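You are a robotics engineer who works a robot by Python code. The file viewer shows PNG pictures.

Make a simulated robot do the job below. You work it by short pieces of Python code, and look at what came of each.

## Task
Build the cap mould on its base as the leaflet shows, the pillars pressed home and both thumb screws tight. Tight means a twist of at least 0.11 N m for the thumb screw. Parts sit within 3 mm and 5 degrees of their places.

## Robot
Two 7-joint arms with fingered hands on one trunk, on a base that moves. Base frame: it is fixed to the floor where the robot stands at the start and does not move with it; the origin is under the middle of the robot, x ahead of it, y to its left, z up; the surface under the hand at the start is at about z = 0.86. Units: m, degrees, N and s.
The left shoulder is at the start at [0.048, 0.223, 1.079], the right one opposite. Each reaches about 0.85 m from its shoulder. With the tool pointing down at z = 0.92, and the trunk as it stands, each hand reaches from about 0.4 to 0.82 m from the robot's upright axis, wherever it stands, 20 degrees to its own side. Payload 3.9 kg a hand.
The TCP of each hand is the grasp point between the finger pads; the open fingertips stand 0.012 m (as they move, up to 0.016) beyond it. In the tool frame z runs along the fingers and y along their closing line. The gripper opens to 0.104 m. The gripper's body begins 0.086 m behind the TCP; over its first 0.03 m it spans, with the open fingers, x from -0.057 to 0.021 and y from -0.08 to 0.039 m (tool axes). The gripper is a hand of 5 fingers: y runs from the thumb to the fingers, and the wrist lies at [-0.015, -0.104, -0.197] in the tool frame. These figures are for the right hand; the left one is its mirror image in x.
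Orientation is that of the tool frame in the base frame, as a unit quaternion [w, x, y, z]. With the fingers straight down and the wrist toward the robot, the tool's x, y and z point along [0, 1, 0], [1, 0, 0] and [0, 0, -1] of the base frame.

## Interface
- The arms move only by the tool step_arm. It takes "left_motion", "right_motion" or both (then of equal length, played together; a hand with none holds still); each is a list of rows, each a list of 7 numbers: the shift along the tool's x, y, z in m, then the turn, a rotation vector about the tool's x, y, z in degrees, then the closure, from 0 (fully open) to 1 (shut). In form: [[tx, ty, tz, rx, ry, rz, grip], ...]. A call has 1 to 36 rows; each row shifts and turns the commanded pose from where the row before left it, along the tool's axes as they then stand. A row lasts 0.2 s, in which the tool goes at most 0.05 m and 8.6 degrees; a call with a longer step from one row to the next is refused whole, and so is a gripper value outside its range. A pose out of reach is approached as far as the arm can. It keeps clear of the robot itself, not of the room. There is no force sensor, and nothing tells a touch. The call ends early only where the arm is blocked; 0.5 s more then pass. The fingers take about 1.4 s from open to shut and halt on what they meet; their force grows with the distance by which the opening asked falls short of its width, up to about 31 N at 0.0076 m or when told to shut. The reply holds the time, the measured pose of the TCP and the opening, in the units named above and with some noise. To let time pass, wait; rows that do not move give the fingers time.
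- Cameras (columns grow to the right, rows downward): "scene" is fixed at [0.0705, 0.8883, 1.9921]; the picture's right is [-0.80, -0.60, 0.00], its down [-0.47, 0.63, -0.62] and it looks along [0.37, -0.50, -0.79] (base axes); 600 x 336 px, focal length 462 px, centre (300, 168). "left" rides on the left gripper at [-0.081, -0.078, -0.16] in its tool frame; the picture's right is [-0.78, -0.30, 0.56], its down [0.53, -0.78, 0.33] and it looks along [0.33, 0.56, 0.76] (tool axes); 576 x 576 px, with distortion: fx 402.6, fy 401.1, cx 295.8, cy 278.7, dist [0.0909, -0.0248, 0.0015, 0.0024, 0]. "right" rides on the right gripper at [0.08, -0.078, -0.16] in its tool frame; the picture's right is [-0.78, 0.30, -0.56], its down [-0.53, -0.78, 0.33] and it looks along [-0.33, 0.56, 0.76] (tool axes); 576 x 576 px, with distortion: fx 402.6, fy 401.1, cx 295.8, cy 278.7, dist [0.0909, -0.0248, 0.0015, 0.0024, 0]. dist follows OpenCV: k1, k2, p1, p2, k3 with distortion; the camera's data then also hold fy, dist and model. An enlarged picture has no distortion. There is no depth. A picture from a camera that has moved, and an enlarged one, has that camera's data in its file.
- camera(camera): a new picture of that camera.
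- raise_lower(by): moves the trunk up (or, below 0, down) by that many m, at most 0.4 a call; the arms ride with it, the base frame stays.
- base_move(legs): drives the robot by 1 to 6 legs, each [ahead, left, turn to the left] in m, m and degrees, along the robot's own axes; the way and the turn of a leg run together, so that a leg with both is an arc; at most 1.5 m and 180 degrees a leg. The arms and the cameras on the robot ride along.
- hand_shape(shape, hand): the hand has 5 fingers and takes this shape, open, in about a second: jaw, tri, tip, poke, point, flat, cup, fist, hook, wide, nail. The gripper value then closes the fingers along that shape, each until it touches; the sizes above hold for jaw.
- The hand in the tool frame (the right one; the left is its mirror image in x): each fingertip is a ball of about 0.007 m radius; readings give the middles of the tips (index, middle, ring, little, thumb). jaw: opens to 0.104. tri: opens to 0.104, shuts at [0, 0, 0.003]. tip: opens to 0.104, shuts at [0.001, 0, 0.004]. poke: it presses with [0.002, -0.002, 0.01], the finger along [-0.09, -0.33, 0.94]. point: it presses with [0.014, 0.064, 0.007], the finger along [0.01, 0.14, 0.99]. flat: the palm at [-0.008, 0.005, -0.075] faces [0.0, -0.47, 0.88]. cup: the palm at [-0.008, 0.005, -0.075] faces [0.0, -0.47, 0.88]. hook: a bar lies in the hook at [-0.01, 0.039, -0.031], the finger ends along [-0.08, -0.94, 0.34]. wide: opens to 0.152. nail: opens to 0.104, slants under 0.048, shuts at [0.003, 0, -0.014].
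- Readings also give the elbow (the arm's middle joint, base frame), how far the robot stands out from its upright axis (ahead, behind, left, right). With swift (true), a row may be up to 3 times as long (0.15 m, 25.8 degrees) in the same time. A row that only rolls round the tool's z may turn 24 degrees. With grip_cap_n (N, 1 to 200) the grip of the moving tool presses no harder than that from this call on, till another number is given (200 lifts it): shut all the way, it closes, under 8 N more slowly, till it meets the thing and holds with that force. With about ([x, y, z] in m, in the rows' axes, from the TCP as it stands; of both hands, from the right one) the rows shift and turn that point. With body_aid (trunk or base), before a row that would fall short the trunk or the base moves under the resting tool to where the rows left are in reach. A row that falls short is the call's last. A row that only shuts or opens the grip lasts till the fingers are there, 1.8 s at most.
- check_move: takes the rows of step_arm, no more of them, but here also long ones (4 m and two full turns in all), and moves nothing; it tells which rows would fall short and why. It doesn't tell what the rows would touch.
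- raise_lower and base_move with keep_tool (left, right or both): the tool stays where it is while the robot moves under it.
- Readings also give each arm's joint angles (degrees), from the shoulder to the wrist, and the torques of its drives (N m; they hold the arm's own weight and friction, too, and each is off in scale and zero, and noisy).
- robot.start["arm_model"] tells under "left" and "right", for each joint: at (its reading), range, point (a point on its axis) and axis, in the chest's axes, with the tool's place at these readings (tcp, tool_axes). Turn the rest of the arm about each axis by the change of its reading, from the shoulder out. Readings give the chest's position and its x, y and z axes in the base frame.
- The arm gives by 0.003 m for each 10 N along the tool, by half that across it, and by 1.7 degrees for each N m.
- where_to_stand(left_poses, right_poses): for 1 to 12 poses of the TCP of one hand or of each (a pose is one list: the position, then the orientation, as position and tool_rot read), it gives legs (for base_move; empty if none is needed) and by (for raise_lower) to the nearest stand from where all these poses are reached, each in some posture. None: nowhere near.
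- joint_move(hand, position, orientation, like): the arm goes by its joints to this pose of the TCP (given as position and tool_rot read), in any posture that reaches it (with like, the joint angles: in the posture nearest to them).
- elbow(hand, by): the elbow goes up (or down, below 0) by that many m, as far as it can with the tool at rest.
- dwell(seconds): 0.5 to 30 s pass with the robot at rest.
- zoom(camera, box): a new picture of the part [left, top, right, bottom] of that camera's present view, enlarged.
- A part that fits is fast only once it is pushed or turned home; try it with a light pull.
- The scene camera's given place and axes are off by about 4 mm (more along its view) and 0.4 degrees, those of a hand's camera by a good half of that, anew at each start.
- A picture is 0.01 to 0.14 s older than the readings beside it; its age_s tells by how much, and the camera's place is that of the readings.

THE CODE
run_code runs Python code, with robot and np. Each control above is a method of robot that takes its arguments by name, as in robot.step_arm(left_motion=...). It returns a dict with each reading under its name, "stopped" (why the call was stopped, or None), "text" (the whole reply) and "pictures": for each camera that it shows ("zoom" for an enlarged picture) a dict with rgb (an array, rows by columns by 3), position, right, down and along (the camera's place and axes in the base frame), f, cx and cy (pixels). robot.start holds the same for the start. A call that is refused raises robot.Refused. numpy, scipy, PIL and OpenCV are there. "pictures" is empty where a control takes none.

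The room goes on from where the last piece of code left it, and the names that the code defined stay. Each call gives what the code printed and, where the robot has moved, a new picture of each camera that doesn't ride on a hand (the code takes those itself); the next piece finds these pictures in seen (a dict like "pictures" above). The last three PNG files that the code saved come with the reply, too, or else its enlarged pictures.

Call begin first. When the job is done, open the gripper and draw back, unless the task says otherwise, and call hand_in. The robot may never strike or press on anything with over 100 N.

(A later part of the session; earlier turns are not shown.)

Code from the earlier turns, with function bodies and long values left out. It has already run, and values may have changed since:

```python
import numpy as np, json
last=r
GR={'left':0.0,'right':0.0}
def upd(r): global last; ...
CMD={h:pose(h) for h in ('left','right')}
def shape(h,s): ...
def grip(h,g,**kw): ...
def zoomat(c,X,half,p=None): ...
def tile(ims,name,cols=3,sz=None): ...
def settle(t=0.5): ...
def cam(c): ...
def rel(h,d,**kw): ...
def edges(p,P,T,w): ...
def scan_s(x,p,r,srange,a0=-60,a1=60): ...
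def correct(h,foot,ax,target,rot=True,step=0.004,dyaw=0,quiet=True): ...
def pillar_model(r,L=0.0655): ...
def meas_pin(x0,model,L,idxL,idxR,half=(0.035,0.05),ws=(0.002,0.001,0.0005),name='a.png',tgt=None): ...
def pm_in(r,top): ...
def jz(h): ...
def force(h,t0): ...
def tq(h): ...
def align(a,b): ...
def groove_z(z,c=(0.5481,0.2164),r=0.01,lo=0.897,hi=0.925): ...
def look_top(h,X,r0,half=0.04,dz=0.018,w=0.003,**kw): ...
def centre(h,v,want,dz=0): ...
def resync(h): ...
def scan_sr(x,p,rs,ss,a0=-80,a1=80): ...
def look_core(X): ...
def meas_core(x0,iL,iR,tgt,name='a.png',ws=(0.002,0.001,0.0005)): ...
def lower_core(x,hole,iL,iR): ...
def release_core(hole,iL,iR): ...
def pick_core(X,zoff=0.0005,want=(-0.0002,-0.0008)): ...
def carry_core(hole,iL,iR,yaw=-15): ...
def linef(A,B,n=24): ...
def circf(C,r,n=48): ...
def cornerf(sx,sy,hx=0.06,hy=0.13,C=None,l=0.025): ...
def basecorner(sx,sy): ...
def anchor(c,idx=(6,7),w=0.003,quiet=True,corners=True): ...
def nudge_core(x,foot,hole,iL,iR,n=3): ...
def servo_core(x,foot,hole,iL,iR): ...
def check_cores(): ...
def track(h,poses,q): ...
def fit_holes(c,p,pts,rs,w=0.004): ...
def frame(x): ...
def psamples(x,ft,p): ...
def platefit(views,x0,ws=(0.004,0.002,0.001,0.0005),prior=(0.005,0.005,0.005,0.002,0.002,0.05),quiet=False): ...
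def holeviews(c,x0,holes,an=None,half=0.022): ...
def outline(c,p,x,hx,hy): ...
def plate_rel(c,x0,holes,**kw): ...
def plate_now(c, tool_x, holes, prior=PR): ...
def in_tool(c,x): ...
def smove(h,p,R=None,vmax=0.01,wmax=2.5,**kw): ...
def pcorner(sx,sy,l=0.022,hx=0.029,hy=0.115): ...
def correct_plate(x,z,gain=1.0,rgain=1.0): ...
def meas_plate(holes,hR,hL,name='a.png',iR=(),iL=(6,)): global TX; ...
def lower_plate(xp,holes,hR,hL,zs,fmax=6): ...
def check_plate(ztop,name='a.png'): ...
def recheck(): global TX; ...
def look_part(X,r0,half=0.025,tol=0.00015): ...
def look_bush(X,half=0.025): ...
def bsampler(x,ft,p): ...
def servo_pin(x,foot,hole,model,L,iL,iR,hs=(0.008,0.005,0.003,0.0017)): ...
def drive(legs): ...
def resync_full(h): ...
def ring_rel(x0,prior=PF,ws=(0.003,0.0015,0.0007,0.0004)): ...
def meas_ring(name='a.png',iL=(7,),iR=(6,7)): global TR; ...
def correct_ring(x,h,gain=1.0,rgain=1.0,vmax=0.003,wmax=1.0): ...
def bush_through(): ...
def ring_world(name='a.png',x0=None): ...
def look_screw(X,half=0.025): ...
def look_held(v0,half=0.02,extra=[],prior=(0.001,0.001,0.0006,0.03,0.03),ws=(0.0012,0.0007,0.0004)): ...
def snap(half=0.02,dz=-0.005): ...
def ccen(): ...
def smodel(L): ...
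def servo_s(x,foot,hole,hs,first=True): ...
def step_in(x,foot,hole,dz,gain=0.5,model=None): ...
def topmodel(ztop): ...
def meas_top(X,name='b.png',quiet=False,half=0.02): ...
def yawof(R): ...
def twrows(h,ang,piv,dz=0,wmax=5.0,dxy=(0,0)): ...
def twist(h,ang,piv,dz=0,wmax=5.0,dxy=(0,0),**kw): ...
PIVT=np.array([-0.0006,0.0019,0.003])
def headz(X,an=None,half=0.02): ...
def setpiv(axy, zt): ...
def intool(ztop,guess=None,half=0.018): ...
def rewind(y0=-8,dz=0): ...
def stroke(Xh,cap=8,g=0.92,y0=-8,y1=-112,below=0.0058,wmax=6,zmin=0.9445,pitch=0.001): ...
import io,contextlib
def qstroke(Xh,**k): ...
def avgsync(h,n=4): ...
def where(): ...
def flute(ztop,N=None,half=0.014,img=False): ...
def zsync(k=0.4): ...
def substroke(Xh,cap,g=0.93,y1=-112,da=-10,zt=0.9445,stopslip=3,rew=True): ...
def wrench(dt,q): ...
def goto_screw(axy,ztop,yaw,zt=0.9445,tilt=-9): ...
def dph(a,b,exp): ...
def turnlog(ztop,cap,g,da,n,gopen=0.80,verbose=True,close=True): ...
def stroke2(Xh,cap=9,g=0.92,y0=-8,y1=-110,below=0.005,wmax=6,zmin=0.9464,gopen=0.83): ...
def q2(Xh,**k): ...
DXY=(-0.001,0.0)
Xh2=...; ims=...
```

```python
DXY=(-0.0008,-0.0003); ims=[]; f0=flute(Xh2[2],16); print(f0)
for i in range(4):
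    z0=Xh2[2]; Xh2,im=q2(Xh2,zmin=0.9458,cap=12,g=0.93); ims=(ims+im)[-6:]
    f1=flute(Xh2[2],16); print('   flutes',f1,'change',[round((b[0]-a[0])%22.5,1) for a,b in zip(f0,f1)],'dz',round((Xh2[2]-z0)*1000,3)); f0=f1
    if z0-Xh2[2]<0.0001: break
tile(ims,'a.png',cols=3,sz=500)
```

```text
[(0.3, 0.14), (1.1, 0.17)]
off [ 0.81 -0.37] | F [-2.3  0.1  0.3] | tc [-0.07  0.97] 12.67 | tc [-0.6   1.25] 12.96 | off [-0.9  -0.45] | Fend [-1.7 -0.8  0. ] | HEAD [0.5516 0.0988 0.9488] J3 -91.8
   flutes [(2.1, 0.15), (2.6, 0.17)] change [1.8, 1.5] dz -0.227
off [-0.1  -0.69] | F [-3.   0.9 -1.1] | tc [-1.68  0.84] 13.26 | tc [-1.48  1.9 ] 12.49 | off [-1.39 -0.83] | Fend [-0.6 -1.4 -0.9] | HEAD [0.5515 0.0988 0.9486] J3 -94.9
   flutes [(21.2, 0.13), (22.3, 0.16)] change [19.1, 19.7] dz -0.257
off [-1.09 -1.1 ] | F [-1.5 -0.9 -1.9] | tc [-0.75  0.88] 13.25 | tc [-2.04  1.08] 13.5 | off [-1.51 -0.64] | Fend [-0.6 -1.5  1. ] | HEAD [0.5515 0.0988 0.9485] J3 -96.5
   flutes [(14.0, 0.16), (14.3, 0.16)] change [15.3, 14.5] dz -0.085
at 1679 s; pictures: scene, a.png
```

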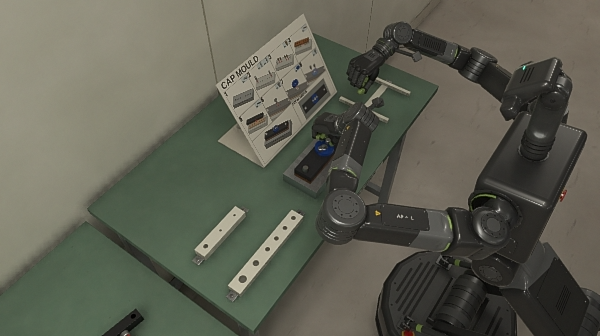

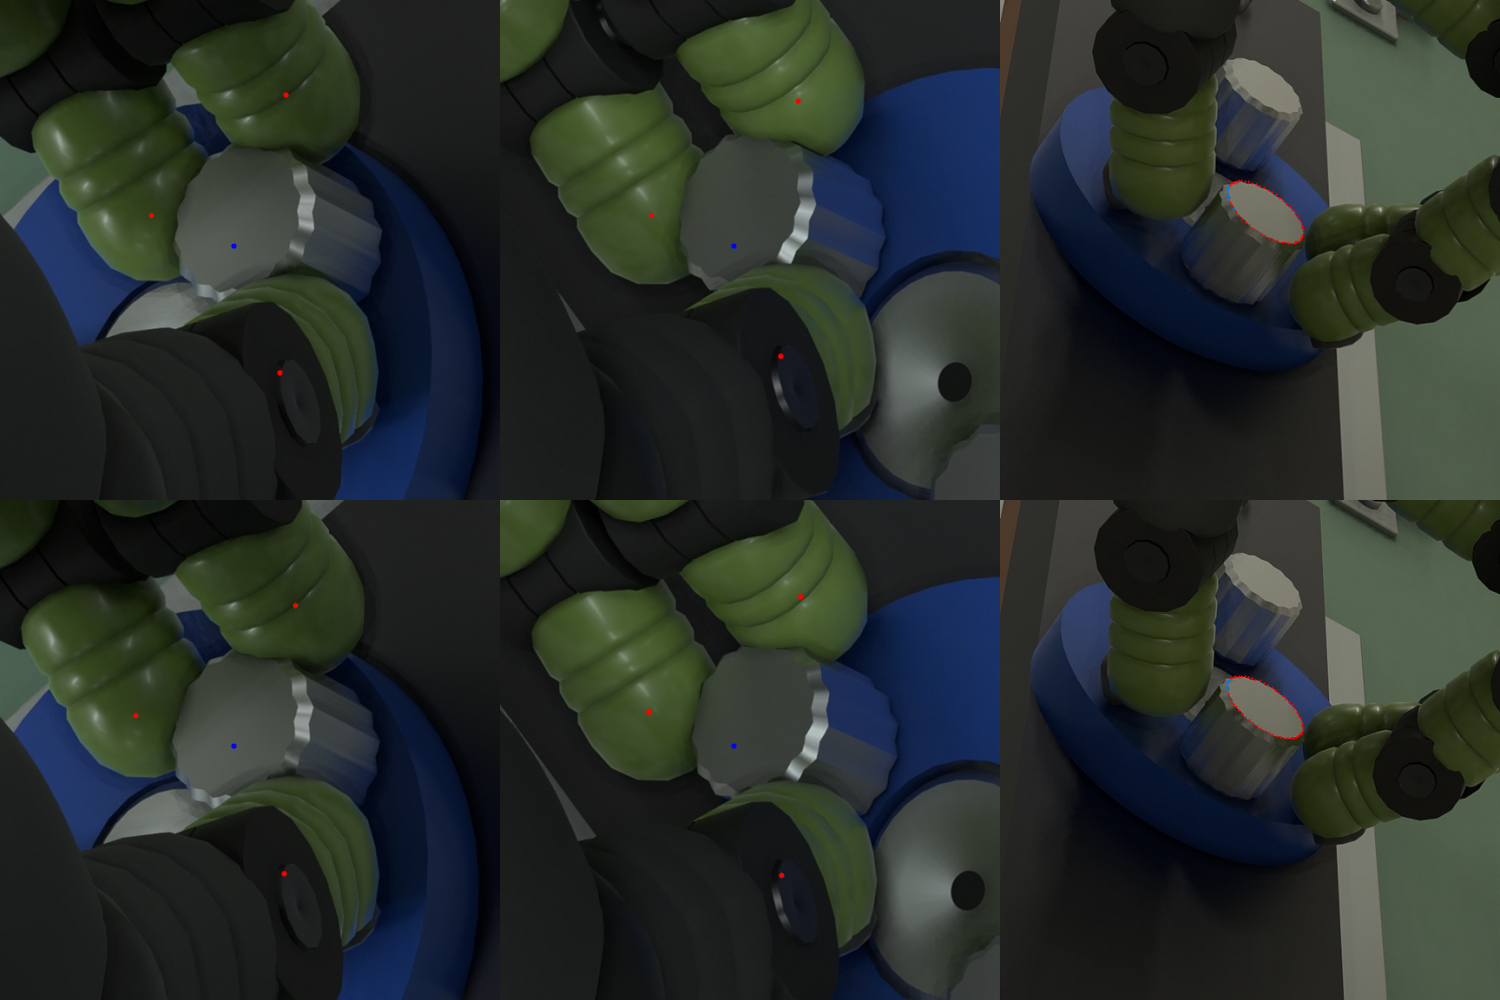

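```python
def recentre(ztop,zt,gain=0.7):
    off,_=intool(ztop); piv=CMD['left'][0]+CMD['left'][1]@PIVT
    if np.linalg.norm(off)>0.0006 or abs(zt-piv[2])>0.0004:
        o=off*gain; o*=min(1,0.0015/np.linalg.norm(o)); rel('left',np.r_[o,zt-piv[2]],step=0.001,quiet=True); settle()
def tpass(ztop,cap=None,g=None,n=10,da=-6,gopen=0.83,pics=False):
    L=[]; ims=[]; y0=yawof(CMD['left'][1]); T=[]
    if cap: 
        with contextlib.redirect_stdout(io.StringIO()): grip('left',g,grip_cap_n=cap)
        settle()
        if pics: ims.append(snap(0.016,-0.003))
    for i in range(n):
        piv=CMD['left'][0]+CMD['left'][1]@PIVT
        twist('left',da,piv,wmax=3,dxy=-np.array(DXY)*da/104)
        L.append((np.array(last['left_joint angles']),tq('left'))); T.append(np.array(last['left_fingertips'])[[0,1,4]]*1000)
        if cap and pics: ims.append(snap(0.016,-0.003))
    if cap:
        print('  tips late',np.mean(T[n//2:],0).round(1).tolist())
        with contextlib.redirect_stdout(io.StringIO()): grip('left',gopen)
        settle()
    piv=CMD['left'][0]+CMD['left'][1]@PIVT; a=y0-yawof(CMD['left'][1])
    twist('left',a,piv,wmax=6,dxy=-np.array(DXY)*a/104); settle()
    return L,ims
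def wmean(L,Bs,skip=3):
    W=np.array([wrench(L[i][1]-np.mean([B[i][1] for B in Bs],0),L[i][0])[0] for i in range(len(L))])
    print('  Mz',W[:,5].round(2).tolist(),'mean %.3f +- %.3f'%(W[skip:,5].mean(),W[skip:,5].std()/np.sqrt(len(W)-skip-1)),'F',W[skip:,:3].mean(0).round(1)); return W
upd(robot.elbow(hand='left',by=-0.05)); settle(); zsync(0.5); t,R=where(); print(t-CMD['left'][0]); CMD['left']=((CMD['left'][0]+t)/2,CMD['left'][1])
recentre(Xh2[2],0.9458); t,R=where(); print(t+R@PIVT)
f0=flute(Xh2[2],16)
B1,_=tpass(Xh2[2])
A1,ims=tpass(Xh2[2],12,0.93,pics=True); f1=flute(Xh2[2],16)
B2,_=tpass(Xh2[2]); f2=flute(Xh2[2],16)
print(f0,f1,f2); wmean(B1,[B2]); W=wmean(A1,[B1,B2])
tile([np.array(i)[130:400,150:470] for i in ims],'a.png',cols=4,sz=420)
```

```text
[ 0.0007  0.0006 -0.0009]
axis - grip centre, world mm [-0.49 -0.43]
[0.5527 0.0992 0.9455]
  tips late [[-9.1, 13.7, 5.0], [9.1, 9.9, 3.9], [-0.3, -12.1, 3.0]]
[(14.8, 0.17), (15.0, 0.16)] [(13.8, 0.16), (13.8, 0.15)] [(13.8, 0.17), (13.6, 0.16)]
  Mz [-0.05, 0.14, 0.03, -0.0, -0.18, -0.07, 0.12, -0.11, -0.15, 0.13] mean -0.037 +- 0.048 F [ 0.1  0.2 -1.1]
  Mz [-0.02, 0.11, -0.08, 0.1, -0.08, -0.01, -0.07, 0.0, 0.11, 0.05] mean 0.015 +- 0.029 F [ 0.5 -1.  -1.7]
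at 1727 s; pictures: scene, a.png
```

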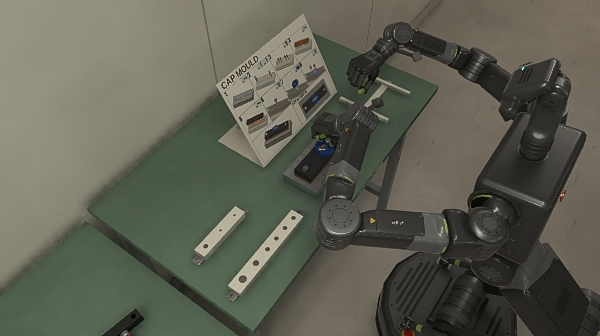

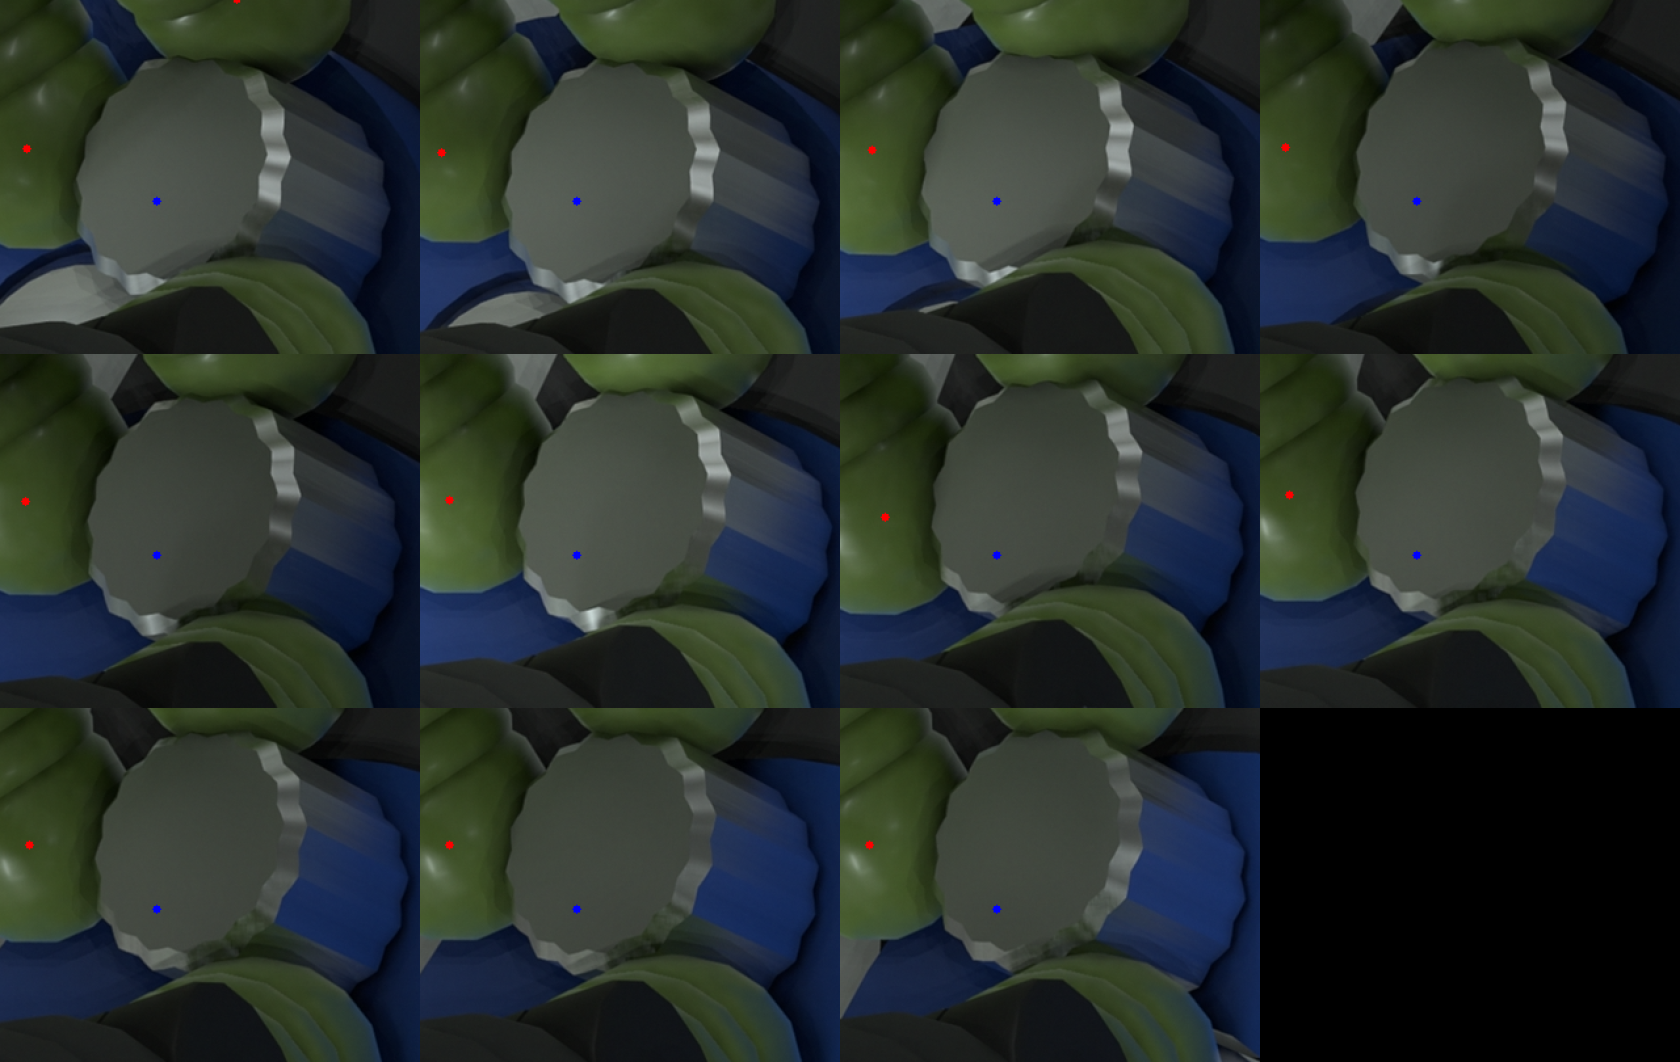

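```python
def base_pass(ztop,n=10,da=-6):
    rel('left',[0,0,0.002],step=0.001,quiet=True); B,_=tpass(ztop,n=n,da=da); rel('left',[0,0,-0.002],step=0.001,quiet=True); settle(); return B
def truez():
    t,R=where(); d=t-CMD['left'][0]; CMD['left']=(CMD['left'][0]+0.7*d,CMD['left'][1]); return (t+R@PIVT)
print(truez()); recentre(Xh2[2],0.9453); print(truez())
f0=flute(Xh2[2],16)
A2,ims=tpass(Xh2[2],22,0.97,pics=True); f1=flute(Xh2[2],16)
B3=base_pass(Xh2[2])
Xh2,im=headz(Xh2)
print(f0,f1,Xh2); wmean(B2,[B3]); W=wmean(A2,[B3])
tile([np.array(i)[100:430,110:510] for i in ims]+[im],'a.png',cols=4,sz=420)
```

```text
[0.5535 0.1011 0.9457]
axis - grip centre, world mm [-1.5  -2.59]
[0.5532 0.1    0.9457]
  tips late [[-9.7, 12.6, 5.0], [9.1, 6.6, 3.0], [-0.5, -10.6, 2.0]]
[(13.7, 0.16), (13.6, 0.16)] [(8.3, 0.15), (9.1, 0.15)] [0.5516 0.0988 0.9485]
  Mz [0.03, -0.11, -0.01, -0.04, 0.08, -0.0, -0.17, 0.05, 0.02, -0.01] mean -0.011 +- 0.030 F [-0.1 -0.2  2.5]
  Mz [0.08, 0.11, 0.05, 0.06, 0.01, 0.02, -0.16, 0.07, 0.05, 0.13] mean 0.024 +- 0.034 F [ 1.8 -0.8  1. ]
at 1762 s; pictures: scene, a.png
```

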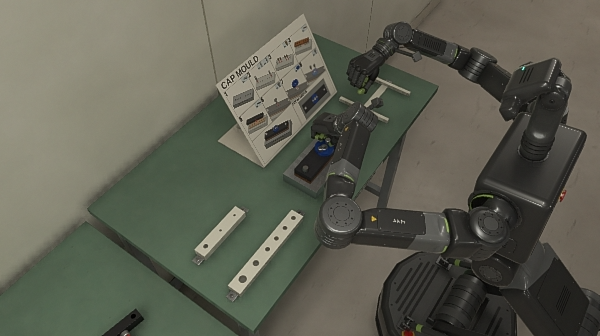

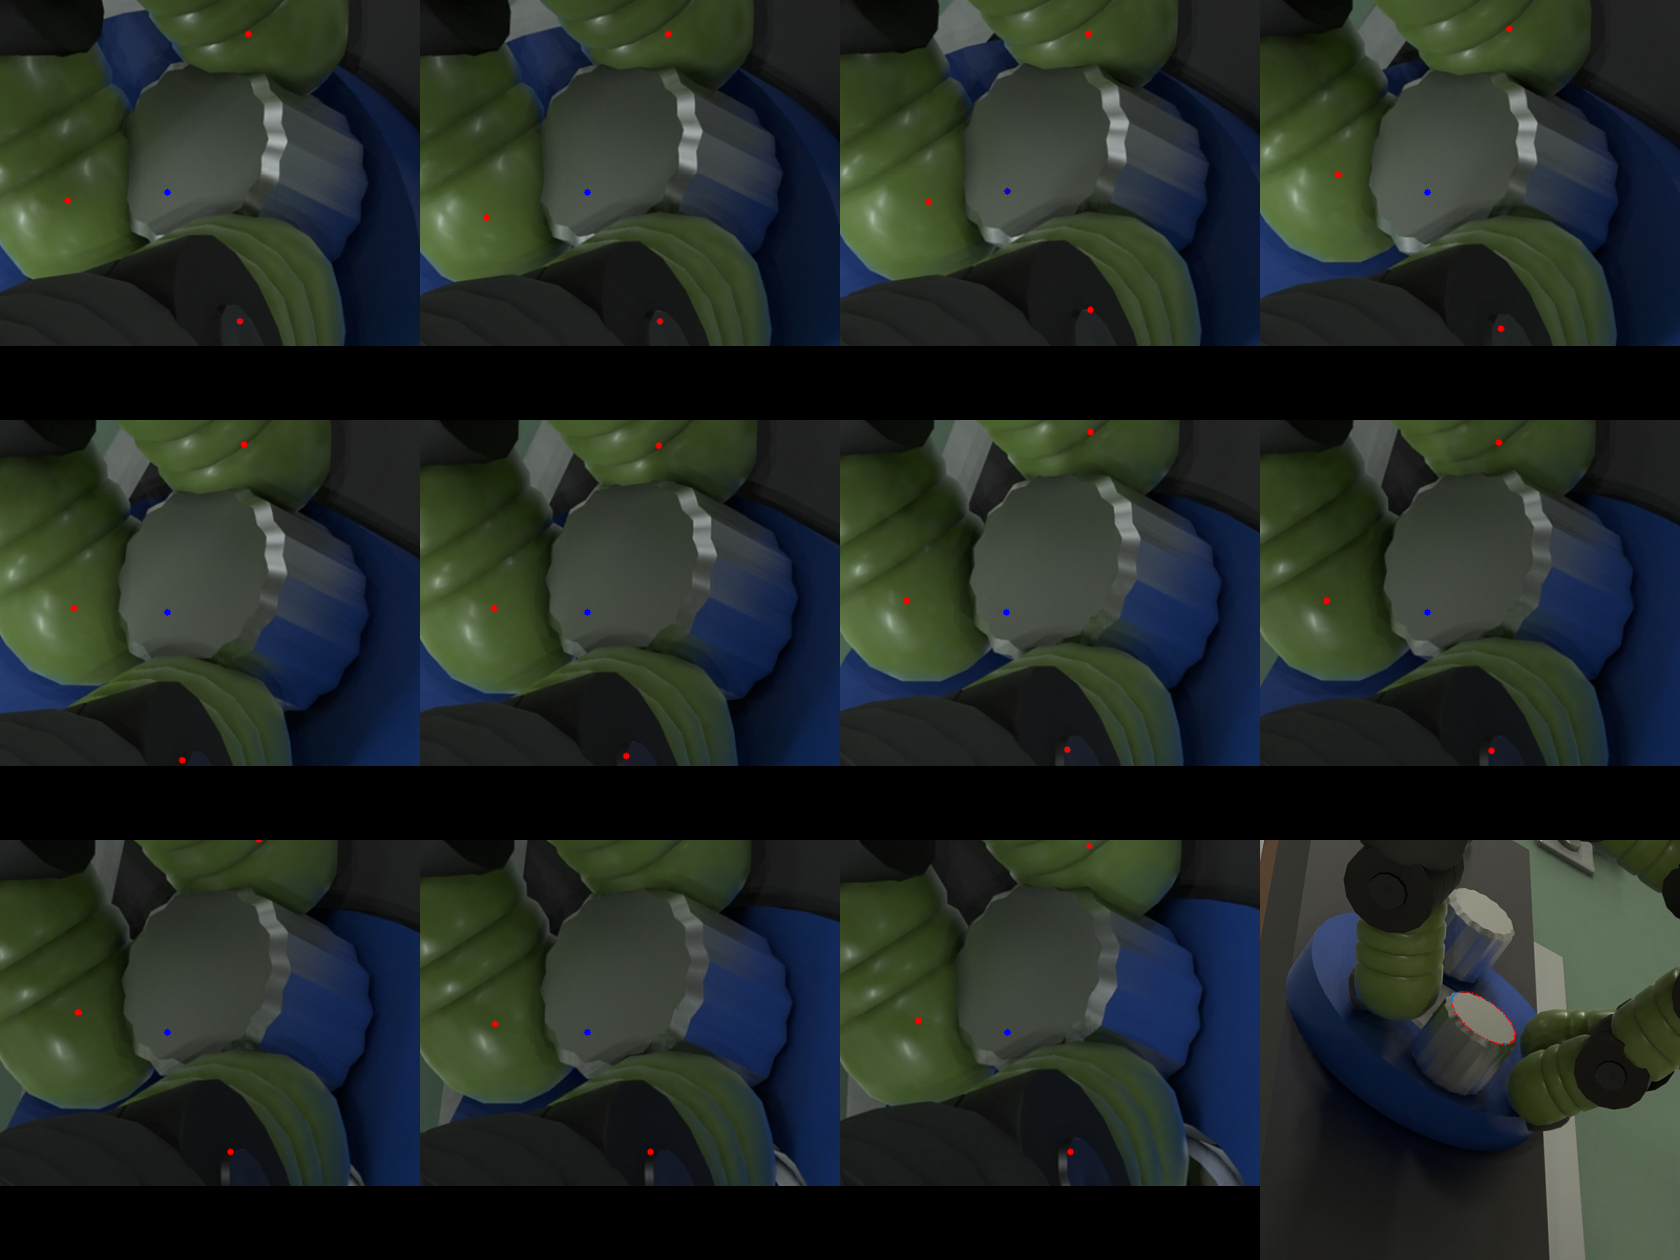

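```python
print(truez()); recentre(Xh2[2],0.9462,0.8); print(truez()); recentre(Xh2[2],0.9462,0.7); print(truez(),last['left_joint angles'])
t0=tq('left'); grip('left',0.93,grip_cap_n=12); settle(); print(force('left',t0).round(1))
def rview(X,half=0.016):
    return zoomat('right',X-[0,0,0.006],half,cam('right'))['rgb']
ims=[rview(Xh2)]
for i in range(9):
    rel('left',[0,0,-0.0007],step=0.001,quiet=True); F=force('left',t0); t,R=where(); T=np.array(last['left_fingertips'])[[0,1,4]]
    print(i,'F',F.round(1),'true piv z',(t+R@PIVT)[2].round(4),'tips z',((t+T@R.T)[:,2]).round(4),(T*1000).round(1).tolist()); ims.append(rview(Xh2))
    if F[2]>16: break
settle(2); print('after 2 s',force('left',t0).round(1)); ims.append(rview(Xh2))
tile([np.array(i)[140:440,120:500] for i in ims],'a.png',cols=4,sz=450)
```

```text
[0.5539 0.1017 0.9454]
axis - grip centre, world mm [-2.04 -3.17]
[0.5538 0.1003 0.9455]
axis - grip centre, world mm [-1.75 -1.75]
[0.5526 0.0999 0.9456] [106.0, 38.7, -88.9, 109.6, 61.0, -75.2, 66.9]
grip 0.93 gap 0.0091 [[-0.0096, 0.0124, 0.0031], [0.0079, 0.0097, 0.0027], [0.0254, -0.0075, -0.0599], [0.036, -0.008, -0.0667], [-0.0001, -0.0127, 0.0033]]
[-2.5 -0.3 -0.7]
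0 F [-1.1  0.8 -0.7] true piv z 0.9456 tips z [0.9463 0.9459 0.9444] [[-9.6, 12.4, 3.1], [9.3, 10.4, 3.2], [0.6, -12.6, 3.1]]
1 F [-0.6 -0.3  0.7] true piv z 0.9449 tips z [0.9457 0.9455 0.9442] [[-9.6, 12.4, 3.1], [9.0, 9.9, 2.9], [-0.6, -12.2, 2.6]]
2 F [-1.4  1.2  2.3] true piv z 0.945 tips z [0.9458 0.9451 0.9444] [[-9.6, 12.4, 3.1], [7.4, 10.4, 3.5], [-0.6, -12.2, 2.6]]
3 F [-3.1  1.5  3.9] true piv z 0.945 tips z [0.9443 0.9451 0.9443] [[-9.5, 11.7, 4.5], [8.2, 10.1, 3.4], [-0.6, -12.2, 2.6]]
4 F [-1.6  0.1  5.1] true piv z 0.9449 tips z [0.9442 0.945  0.9443] [[-9.5, 11.7, 4.5], [8.2, 10.1, 3.4], [-0.6, -12.2, 2.6]]
5 F [-3.4  1.6  6.2] true piv z 0.9448 tips z [0.9441 0.9449 0.9442] [[-9.5, 11.7, 4.5], [8.2, 10.1, 3.4], [-0.6, -12.2, 2.6]]
6 F [-4.9  2.7  8.2] true piv z 0.9448 tips z [0.9441 0.9449 0.9442] [[-9.5, 11.7, 4.5], [8.2, 10.1, 3.4], [-0.6, -12.2, 2.6]]
7 F [-4.7  2.5  7.8] true piv z 0.9448 tips z [0.9441 0.9449 0.9442] [[-9.5, 11.7, 4.5], [8.2, 10.1, 3.4], [-0.6, -12.2, 2.6]]
8 F [-4.9  2.8  9.7] true piv z 0.9448 tips z [0.9441 0.9449 0.9441] [[-9.5, 11.7, 4.5], [8.2, 10.1, 3.4], [-0.6, -12.2, 2.6]]
after 2 s [-3.2  1.2  8.1]
at 1773 s; pictures: scene, a.png
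```

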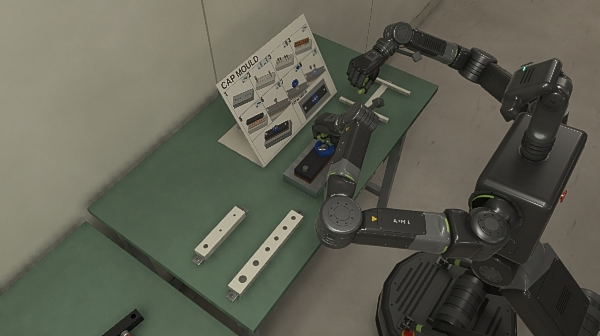

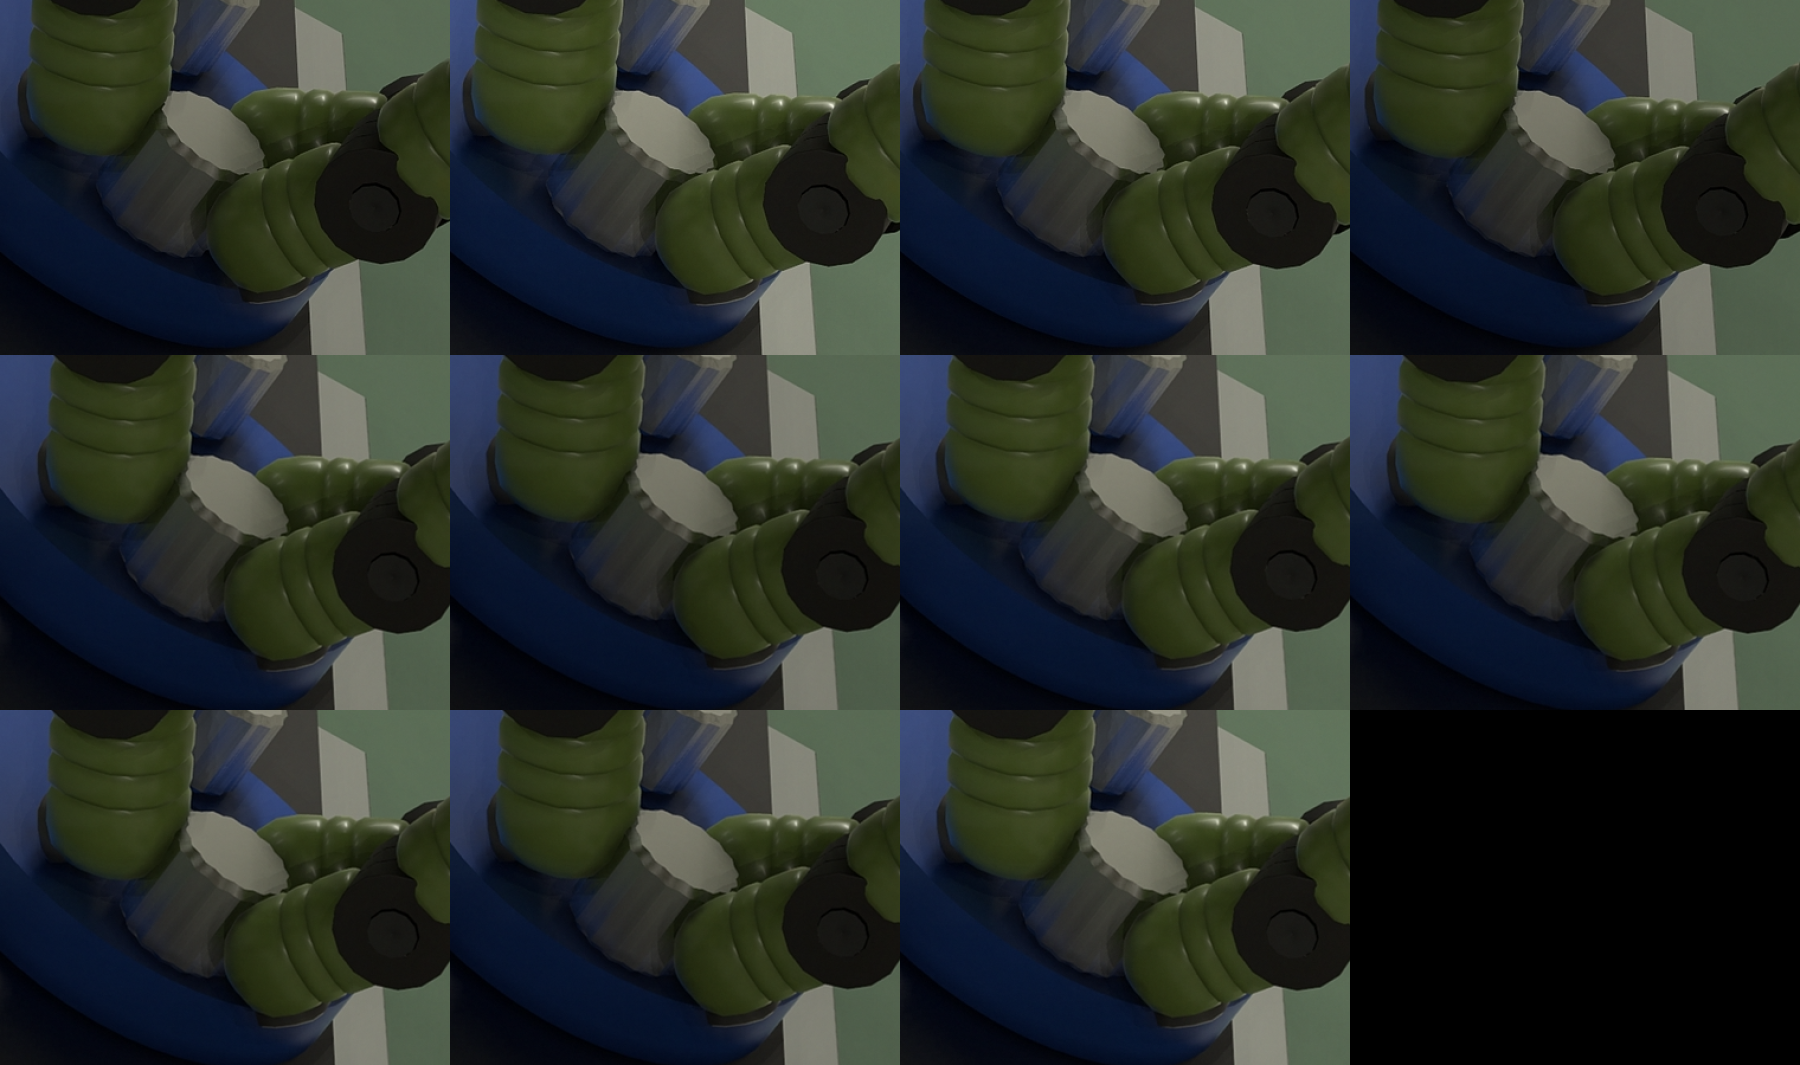

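```python
rel('left',[0,0,0.0045],step=0.001,quiet=True); print(force('left',t0).round(1))
ims=[rview(Xh2)]; an=anchor('right',[6,7])
for i in range(10):
    rel('left',[0,0,0.0008],step=0.001,quiet=True); F=force('left',t0); t,R=where(); T=np.array(last['left_fingertips'])[[0,1,4]]
    hz,_=headz(np.array([0.5501,0.1383,0.9491])); h2,_=headz(Xh2)
    print(i,'F',F.round(1),'true piv z',(t+R@PIVT)[2].round(4),'tips z',((t+T@R.T)[:,2]).round(4),'heads',hz[2].round(4),h2[2].round(4),last['left_finger_gap']); ims.append(rview(Xh2))
    if F[2]<-9 or h2[2]>0.9489 or (t+R@PIVT)[2]>0.9478: break
tile([np.array(i)[140:440,120:500] for i in ims],'a.png',cols=4,sz=450)
```

```text
[-2.8  1.3  1.9]
0 F [ 0.7 -2.1 -1.8] true piv z 0.9449 tips z [0.9442 0.945  0.9439] heads 0.9491 0.9485 0.0084
1 F [-0.2 -1.9 -1. ] true piv z 0.945 tips z [0.9443 0.9451 0.944 ] heads 0.9491 0.9485 0.0086
2 F [-1.1 -0.5 -2.8] true piv z 0.945 tips z [0.9443 0.9451 0.9432] heads 0.9491 0.9485 0.0086
3 F [ 0.6 -2.6 -5.7] true piv z 0.9458 tips z [0.9451 0.9467 0.9448] heads 0.9491 0.9485 0.0085
4 F [-1.9  0.4 -3.3] true piv z 0.9475 tips z [0.9468 0.948  0.9462] heads 0.9491 0.9485 0.0077
5 F [-0.8 -1.8 -3.8] true piv z 0.9478 tips z [0.9468 0.9477 0.9468] heads 0.9491 0.9485 0.0067
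6 F [ 0.6 -0.9 -3. ] true piv z 0.9487 tips z [0.9485 0.9489 0.9476] heads 0.9491 0.9485 0.0079
at 1778 s; pictures: scene, a.png
```

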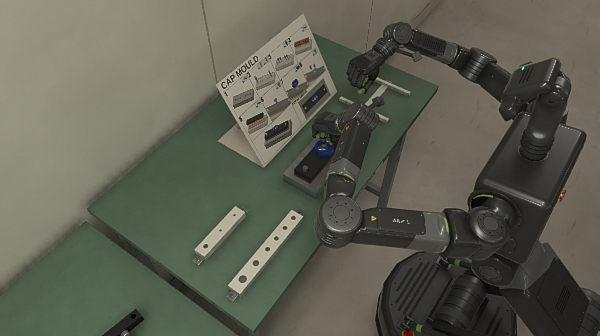

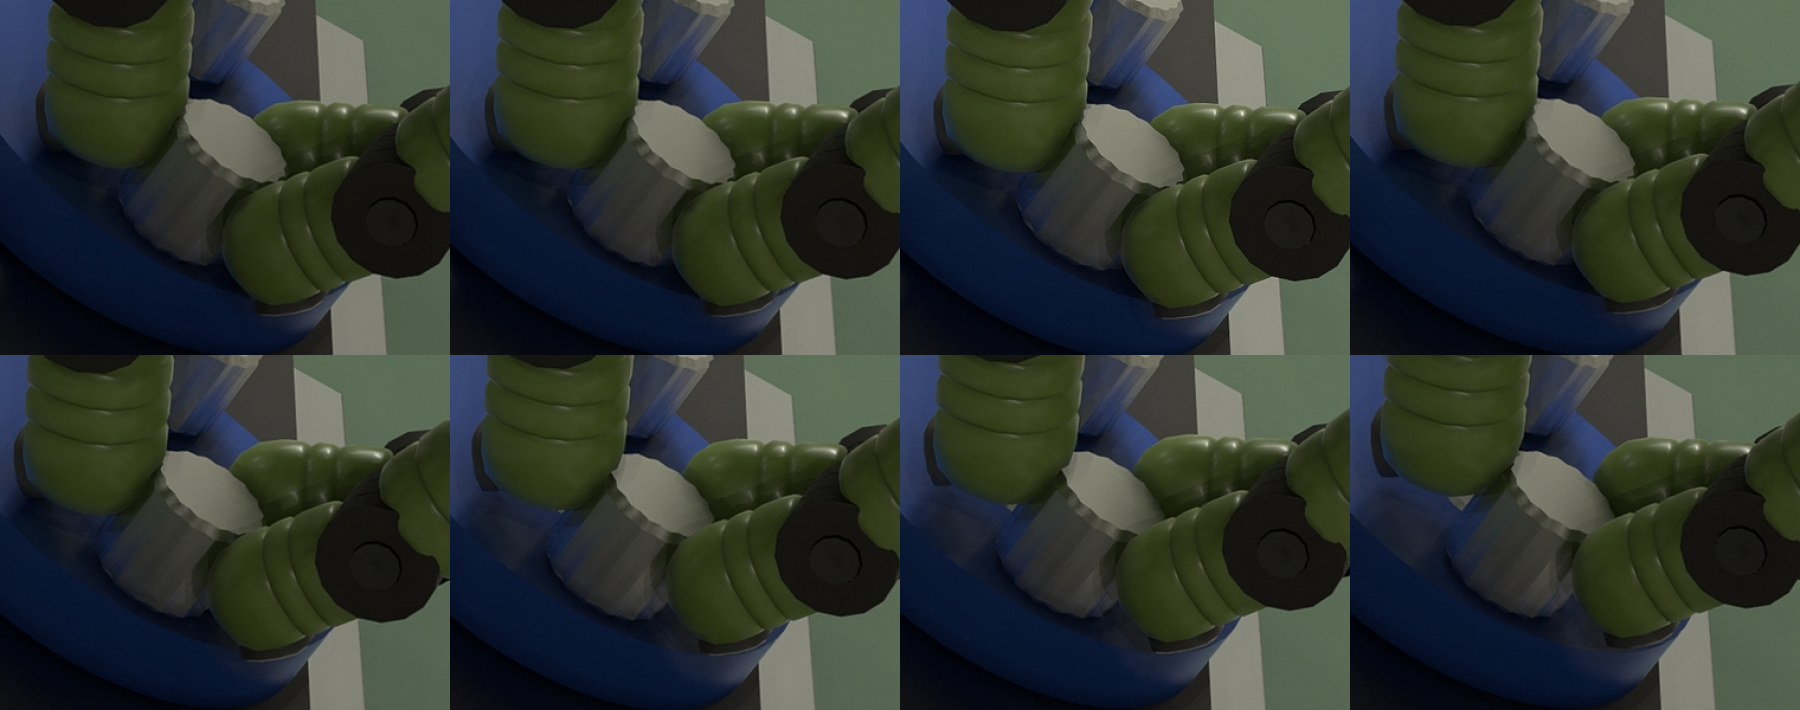

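```python
def quiet(f,*a,**k):
    with contextlib.redirect_stdout(io.StringIO()): return f(*a,**k)
def prep(X,zt=0.9455,n=3):
    for i in range(n):
        p=truez(); off,_=quiet(intool,X[2]); piv=CMD['left'][0]+CMD['left'][1]@PIVT
        if np.linalg.norm(off)<0.0007 and abs(zt-p[2])<0.0005: break
        o=off*0.7; o*=min(1,0.002/np.linalg.norm(o)); rel('left',np.r_[o,(zt-piv[2])*(0.8 if i else 1)],step=0.001,quiet=True); settle()
    print('prep',truez(),(quiet(intool,X[2])[0]*1000).round(1))
def gauge(X,g,cap,gopen=0.83,n=10,step=0.001,idx=(0,1,4)):
    t0=tq('left'); quiet(grip,'left',g,grip_cap_n=cap); settle(); ims=[rview(X)]; up=0; z0=headz(np.array([0.5501,0.1383,0.9491]))[0][2]
    for i in range(n+1):
        if i: rel('left',[0,0,step],step=0.001,quiet=True); up+=step; ims.append(rview(X))
        F=force('left',t0); t,R=where(); T=np.array(last['left_fingertips'])[list(idx)]; hz=headz(np.array([0.5501,0.1383,0.9491]))[0][2]
        print(i,'F',F.round(1),'piv z',(t+R@PIVT)[2].round(4),'tips z',((t+T@R.T)[:,2]).round(4),'other head',hz.round(4),(T*1000).round(1).tolist())
        if F[2]<-14 or hz>z0+0.0003 or ((t+T@R.T)[:,2]).mean()>0.9478: break
    if hz>z0+0.0003: rel('left',[0,0,-up],step=0.001,quiet=True); up=0
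    quiet(grip,'left',gopen); settle(); rel('left',[0,0,-up],step=0.001,quiet=True); settle()
    return ims
grip('left',0.83); settle(); prep(Xh2); print(flute(Xh2[2],16))
ims=gauge(Xh2,1.0,200); print(flute(Xh2[2],16))
tile([np.array(i)[140:440,120:500] for i in ims],'a.png',cols=4,sz=450)
```

```text
grip 0.83 gap 0.0155 [[-0.0088, 0.016, 0.004], [0.0097, 0.0148, 0.0024], [0.0239, -0.0064, -0.0558], [0.0361, -0.0082, -0.0618], [0.0001, -0.0175, 0.0025]]
prep [0.552  0.0987 0.9459] [-0.1 -0.2]
[(8.3, 0.16), (9.1, 0.14)]
0 F [-0.3  2.9 -2.4] piv z 0.9453 tips z [0.9448 0.9451 0.9441] other head 0.9491 [[-10.6, 10.0, 4.2], [6.7, 9.8, 3.7], [0.0, -10.6, 3.3]]
1 F [-2.7  3.1 -1.8] piv z 0.9454 tips z [0.9449 0.9456 0.9442] other head 0.9491 [[-11.3, 8.7, 4.1], [8.8, 8.9, 3.3], [-0.4, -11.4, 3.3]]
2 F [-10.    3.6  -3.2] piv z 0.9453 tips z [0.9448 0.9499 0.9465] other head 0.949 [[-11.3, 8.7, 4.1], [10.0, -1.3, -1.9], [-0.1, -6.7, 1.2]]
3 F [-8.7  5.1 -4.8] piv z 0.9455 tips z [0.9436 0.9495 0.9467] other head 0.9491 [[-11.4, 8.8, 5.5], [9.7, -2.0, -1.3], [-0.1, -6.7, 1.2]]
4 F [-10.5   4.5  -6.2] piv z 0.9456 tips z [0.9441 0.9491 0.9468] other head 0.949 [[-11.2, 10.2, 5.2], [9.5, -2.8, -0.9], [-0.1, -6.7, 1.2]]
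5 F [-8.7  4.2 -8.6] piv z 0.9457 tips z [0.9441 0.9492 0.9457] other head 0.949 [[-11.2, 10.2, 5.2], [9.5, -2.8, -0.9], [-1.4, -6.2, 2.5]]
6 F [-9.5  3.  -9.7] piv z 0.9458 tips z [0.9442 0.9493 0.9458] other head 0.9491 [[-11.2, 10.2, 5.2], [9.5, -2.8, -0.9], [-1.4, -6.2, 2.5]]
7 F [ -8.2   4.  -11.9] piv z 0.9458 tips z [0.9442 0.9494 0.9458] other head 0.9491 [[-11.2, 10.2, 5.2], [9.5, -2.8, -0.9], [-1.4, -6.2, 2.5]]
8 F [ -7.9   3.9 -11.5] piv z 0.9459 tips z [0.9443 0.9495 0.9466] other head 0.9491 [[-11.2, 10.2, 5.2], [9.5, -2.8, -0.9], [-0.9, -6.0, 1.8]]
9 F [ -9.4   2.7 -13.7] piv z 0.946 tips z [0.9444 0.9495 0.9467] other head 0.9491 [[-11.2, 10.2, 5.2], [9.5, -2.8, -0.9], [-0.9, -6.0, 1.8]]
10 F [ -8.6   2.4 -15.2] piv z 0.9461 tips z [0.9445 0.9496 0.9468] other head 0.9493 [[-11.2, 10.2, 5.2], [9.5, -2.8, -0.9], [-0.9, -6.0, 1.8]]
[(0.2, 0.15), (1.1, 0.15)]
at 1793 s; pictures: scene, a.png
```

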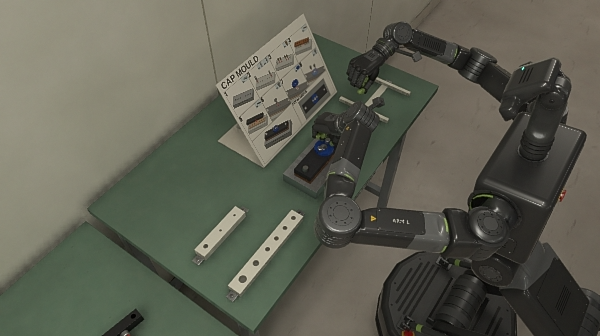

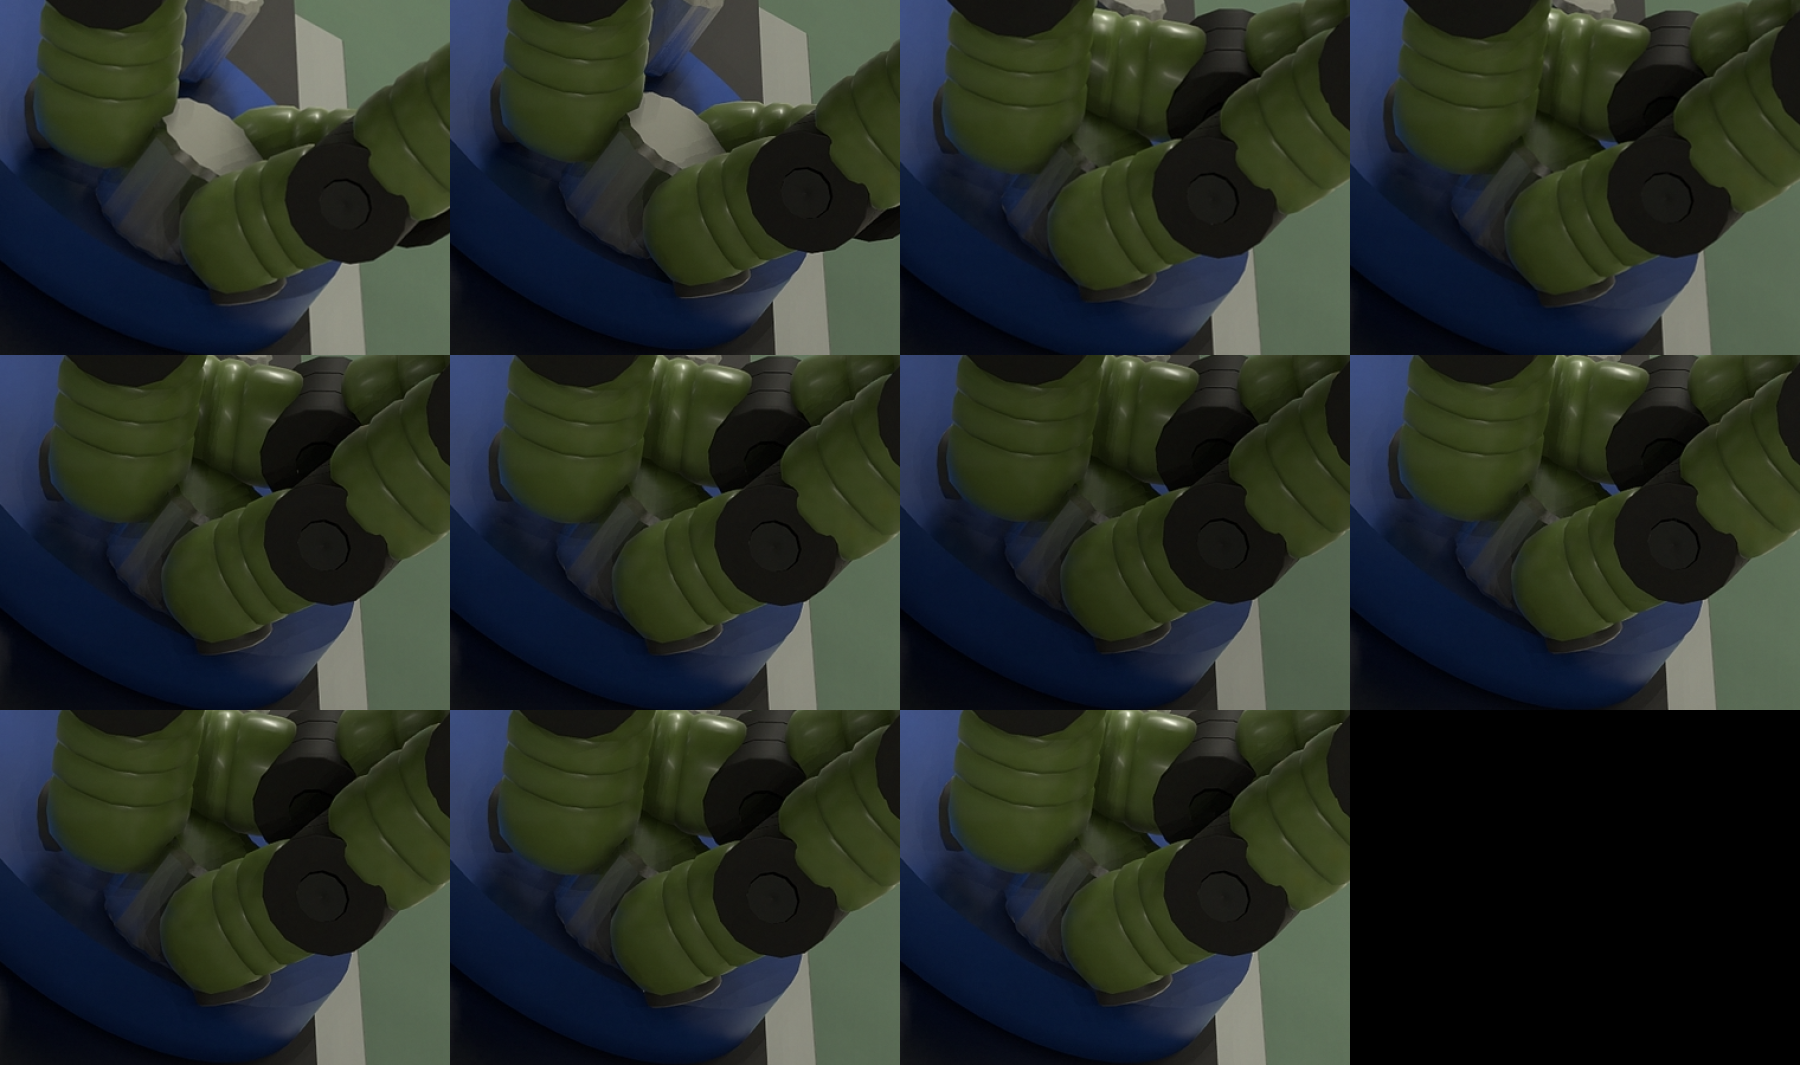

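```python
smove('left',CMD['left'][0]+[0,0,0.035],vmax=0.005)
shape('left','tip'); print(GR)
for g in (0.6,0.7,0.76,0.82):
    grip('left',g,grip_cap_n=200)
settle(); print(anchor('right',[6,7],quiet=False)[0])
print(headz(np.array([0.5501,0.1383,0.9491]))[0],headz(Xh2)[0])
tile([cam('left')['rgb'],zoomat('right',CMD['left'][0]-[0,0,0.02],0.06,cam('right'))['rgb']],'a.png',sz=700)
```

```text
tip [[-0.0012, 0.0594, 0.0018], [0.0095, -0.0047, -0.0428], [0.0246, -0.0069, -0.0549], [0.0371, -0.0077, -0.0618], [0.0002, -0.0583, 0.0016]] 0.099
{'left': 0.0, 'right': 1.0}
grip 0.6 gap 0.039 [[-0.0003, 0.0282, 0.0044], [0.0088, -0.0038, -0.0473], [0.0246, -0.0069, -0.0549], [0.0362, -0.0086, -0.0606], [-0.0005, -0.0283, 0.0033]]
grip 0.7 gap 0.0298 [[-0.0002, 0.0221, 0.0038], [0.0088, -0.0038, -0.0473], [0.0247, -0.007, -0.0559], [0.0362, -0.0079, -0.0621], [-0.0006, -0.0224, 0.0023]]
grip 0.76 gap 0.0206 [[-0.0006, 0.0182, 0.0039], [0.0088, -0.0038, -0.0473], [0.0254, -0.0069, -0.0547], [0.0362, -0.0079, -0.0621], [-0.0005, -0.0169, 0.003]]
grip 0.82 gap 0.0178 [[0.0, 0.0166, 0.004], [0.0088, -0.0038, -0.0473], [0.0254, -0.0069, -0.0547], [0.0362, -0.0079, -0.0621], [-0.0005, -0.0169, 0.003]]
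anchor right [7] 7 lines [1.24 0.51 1.14] [0.02 0.01 0.01] res 1.3
[ 0.004   0.0019  0.0021 -0.0033 -0.0012 -0.0005]
[0.5509 0.1383 0.9491] [0.5524 0.0988 0.9485]
at 1801 s; pictures: scene, a.png
```

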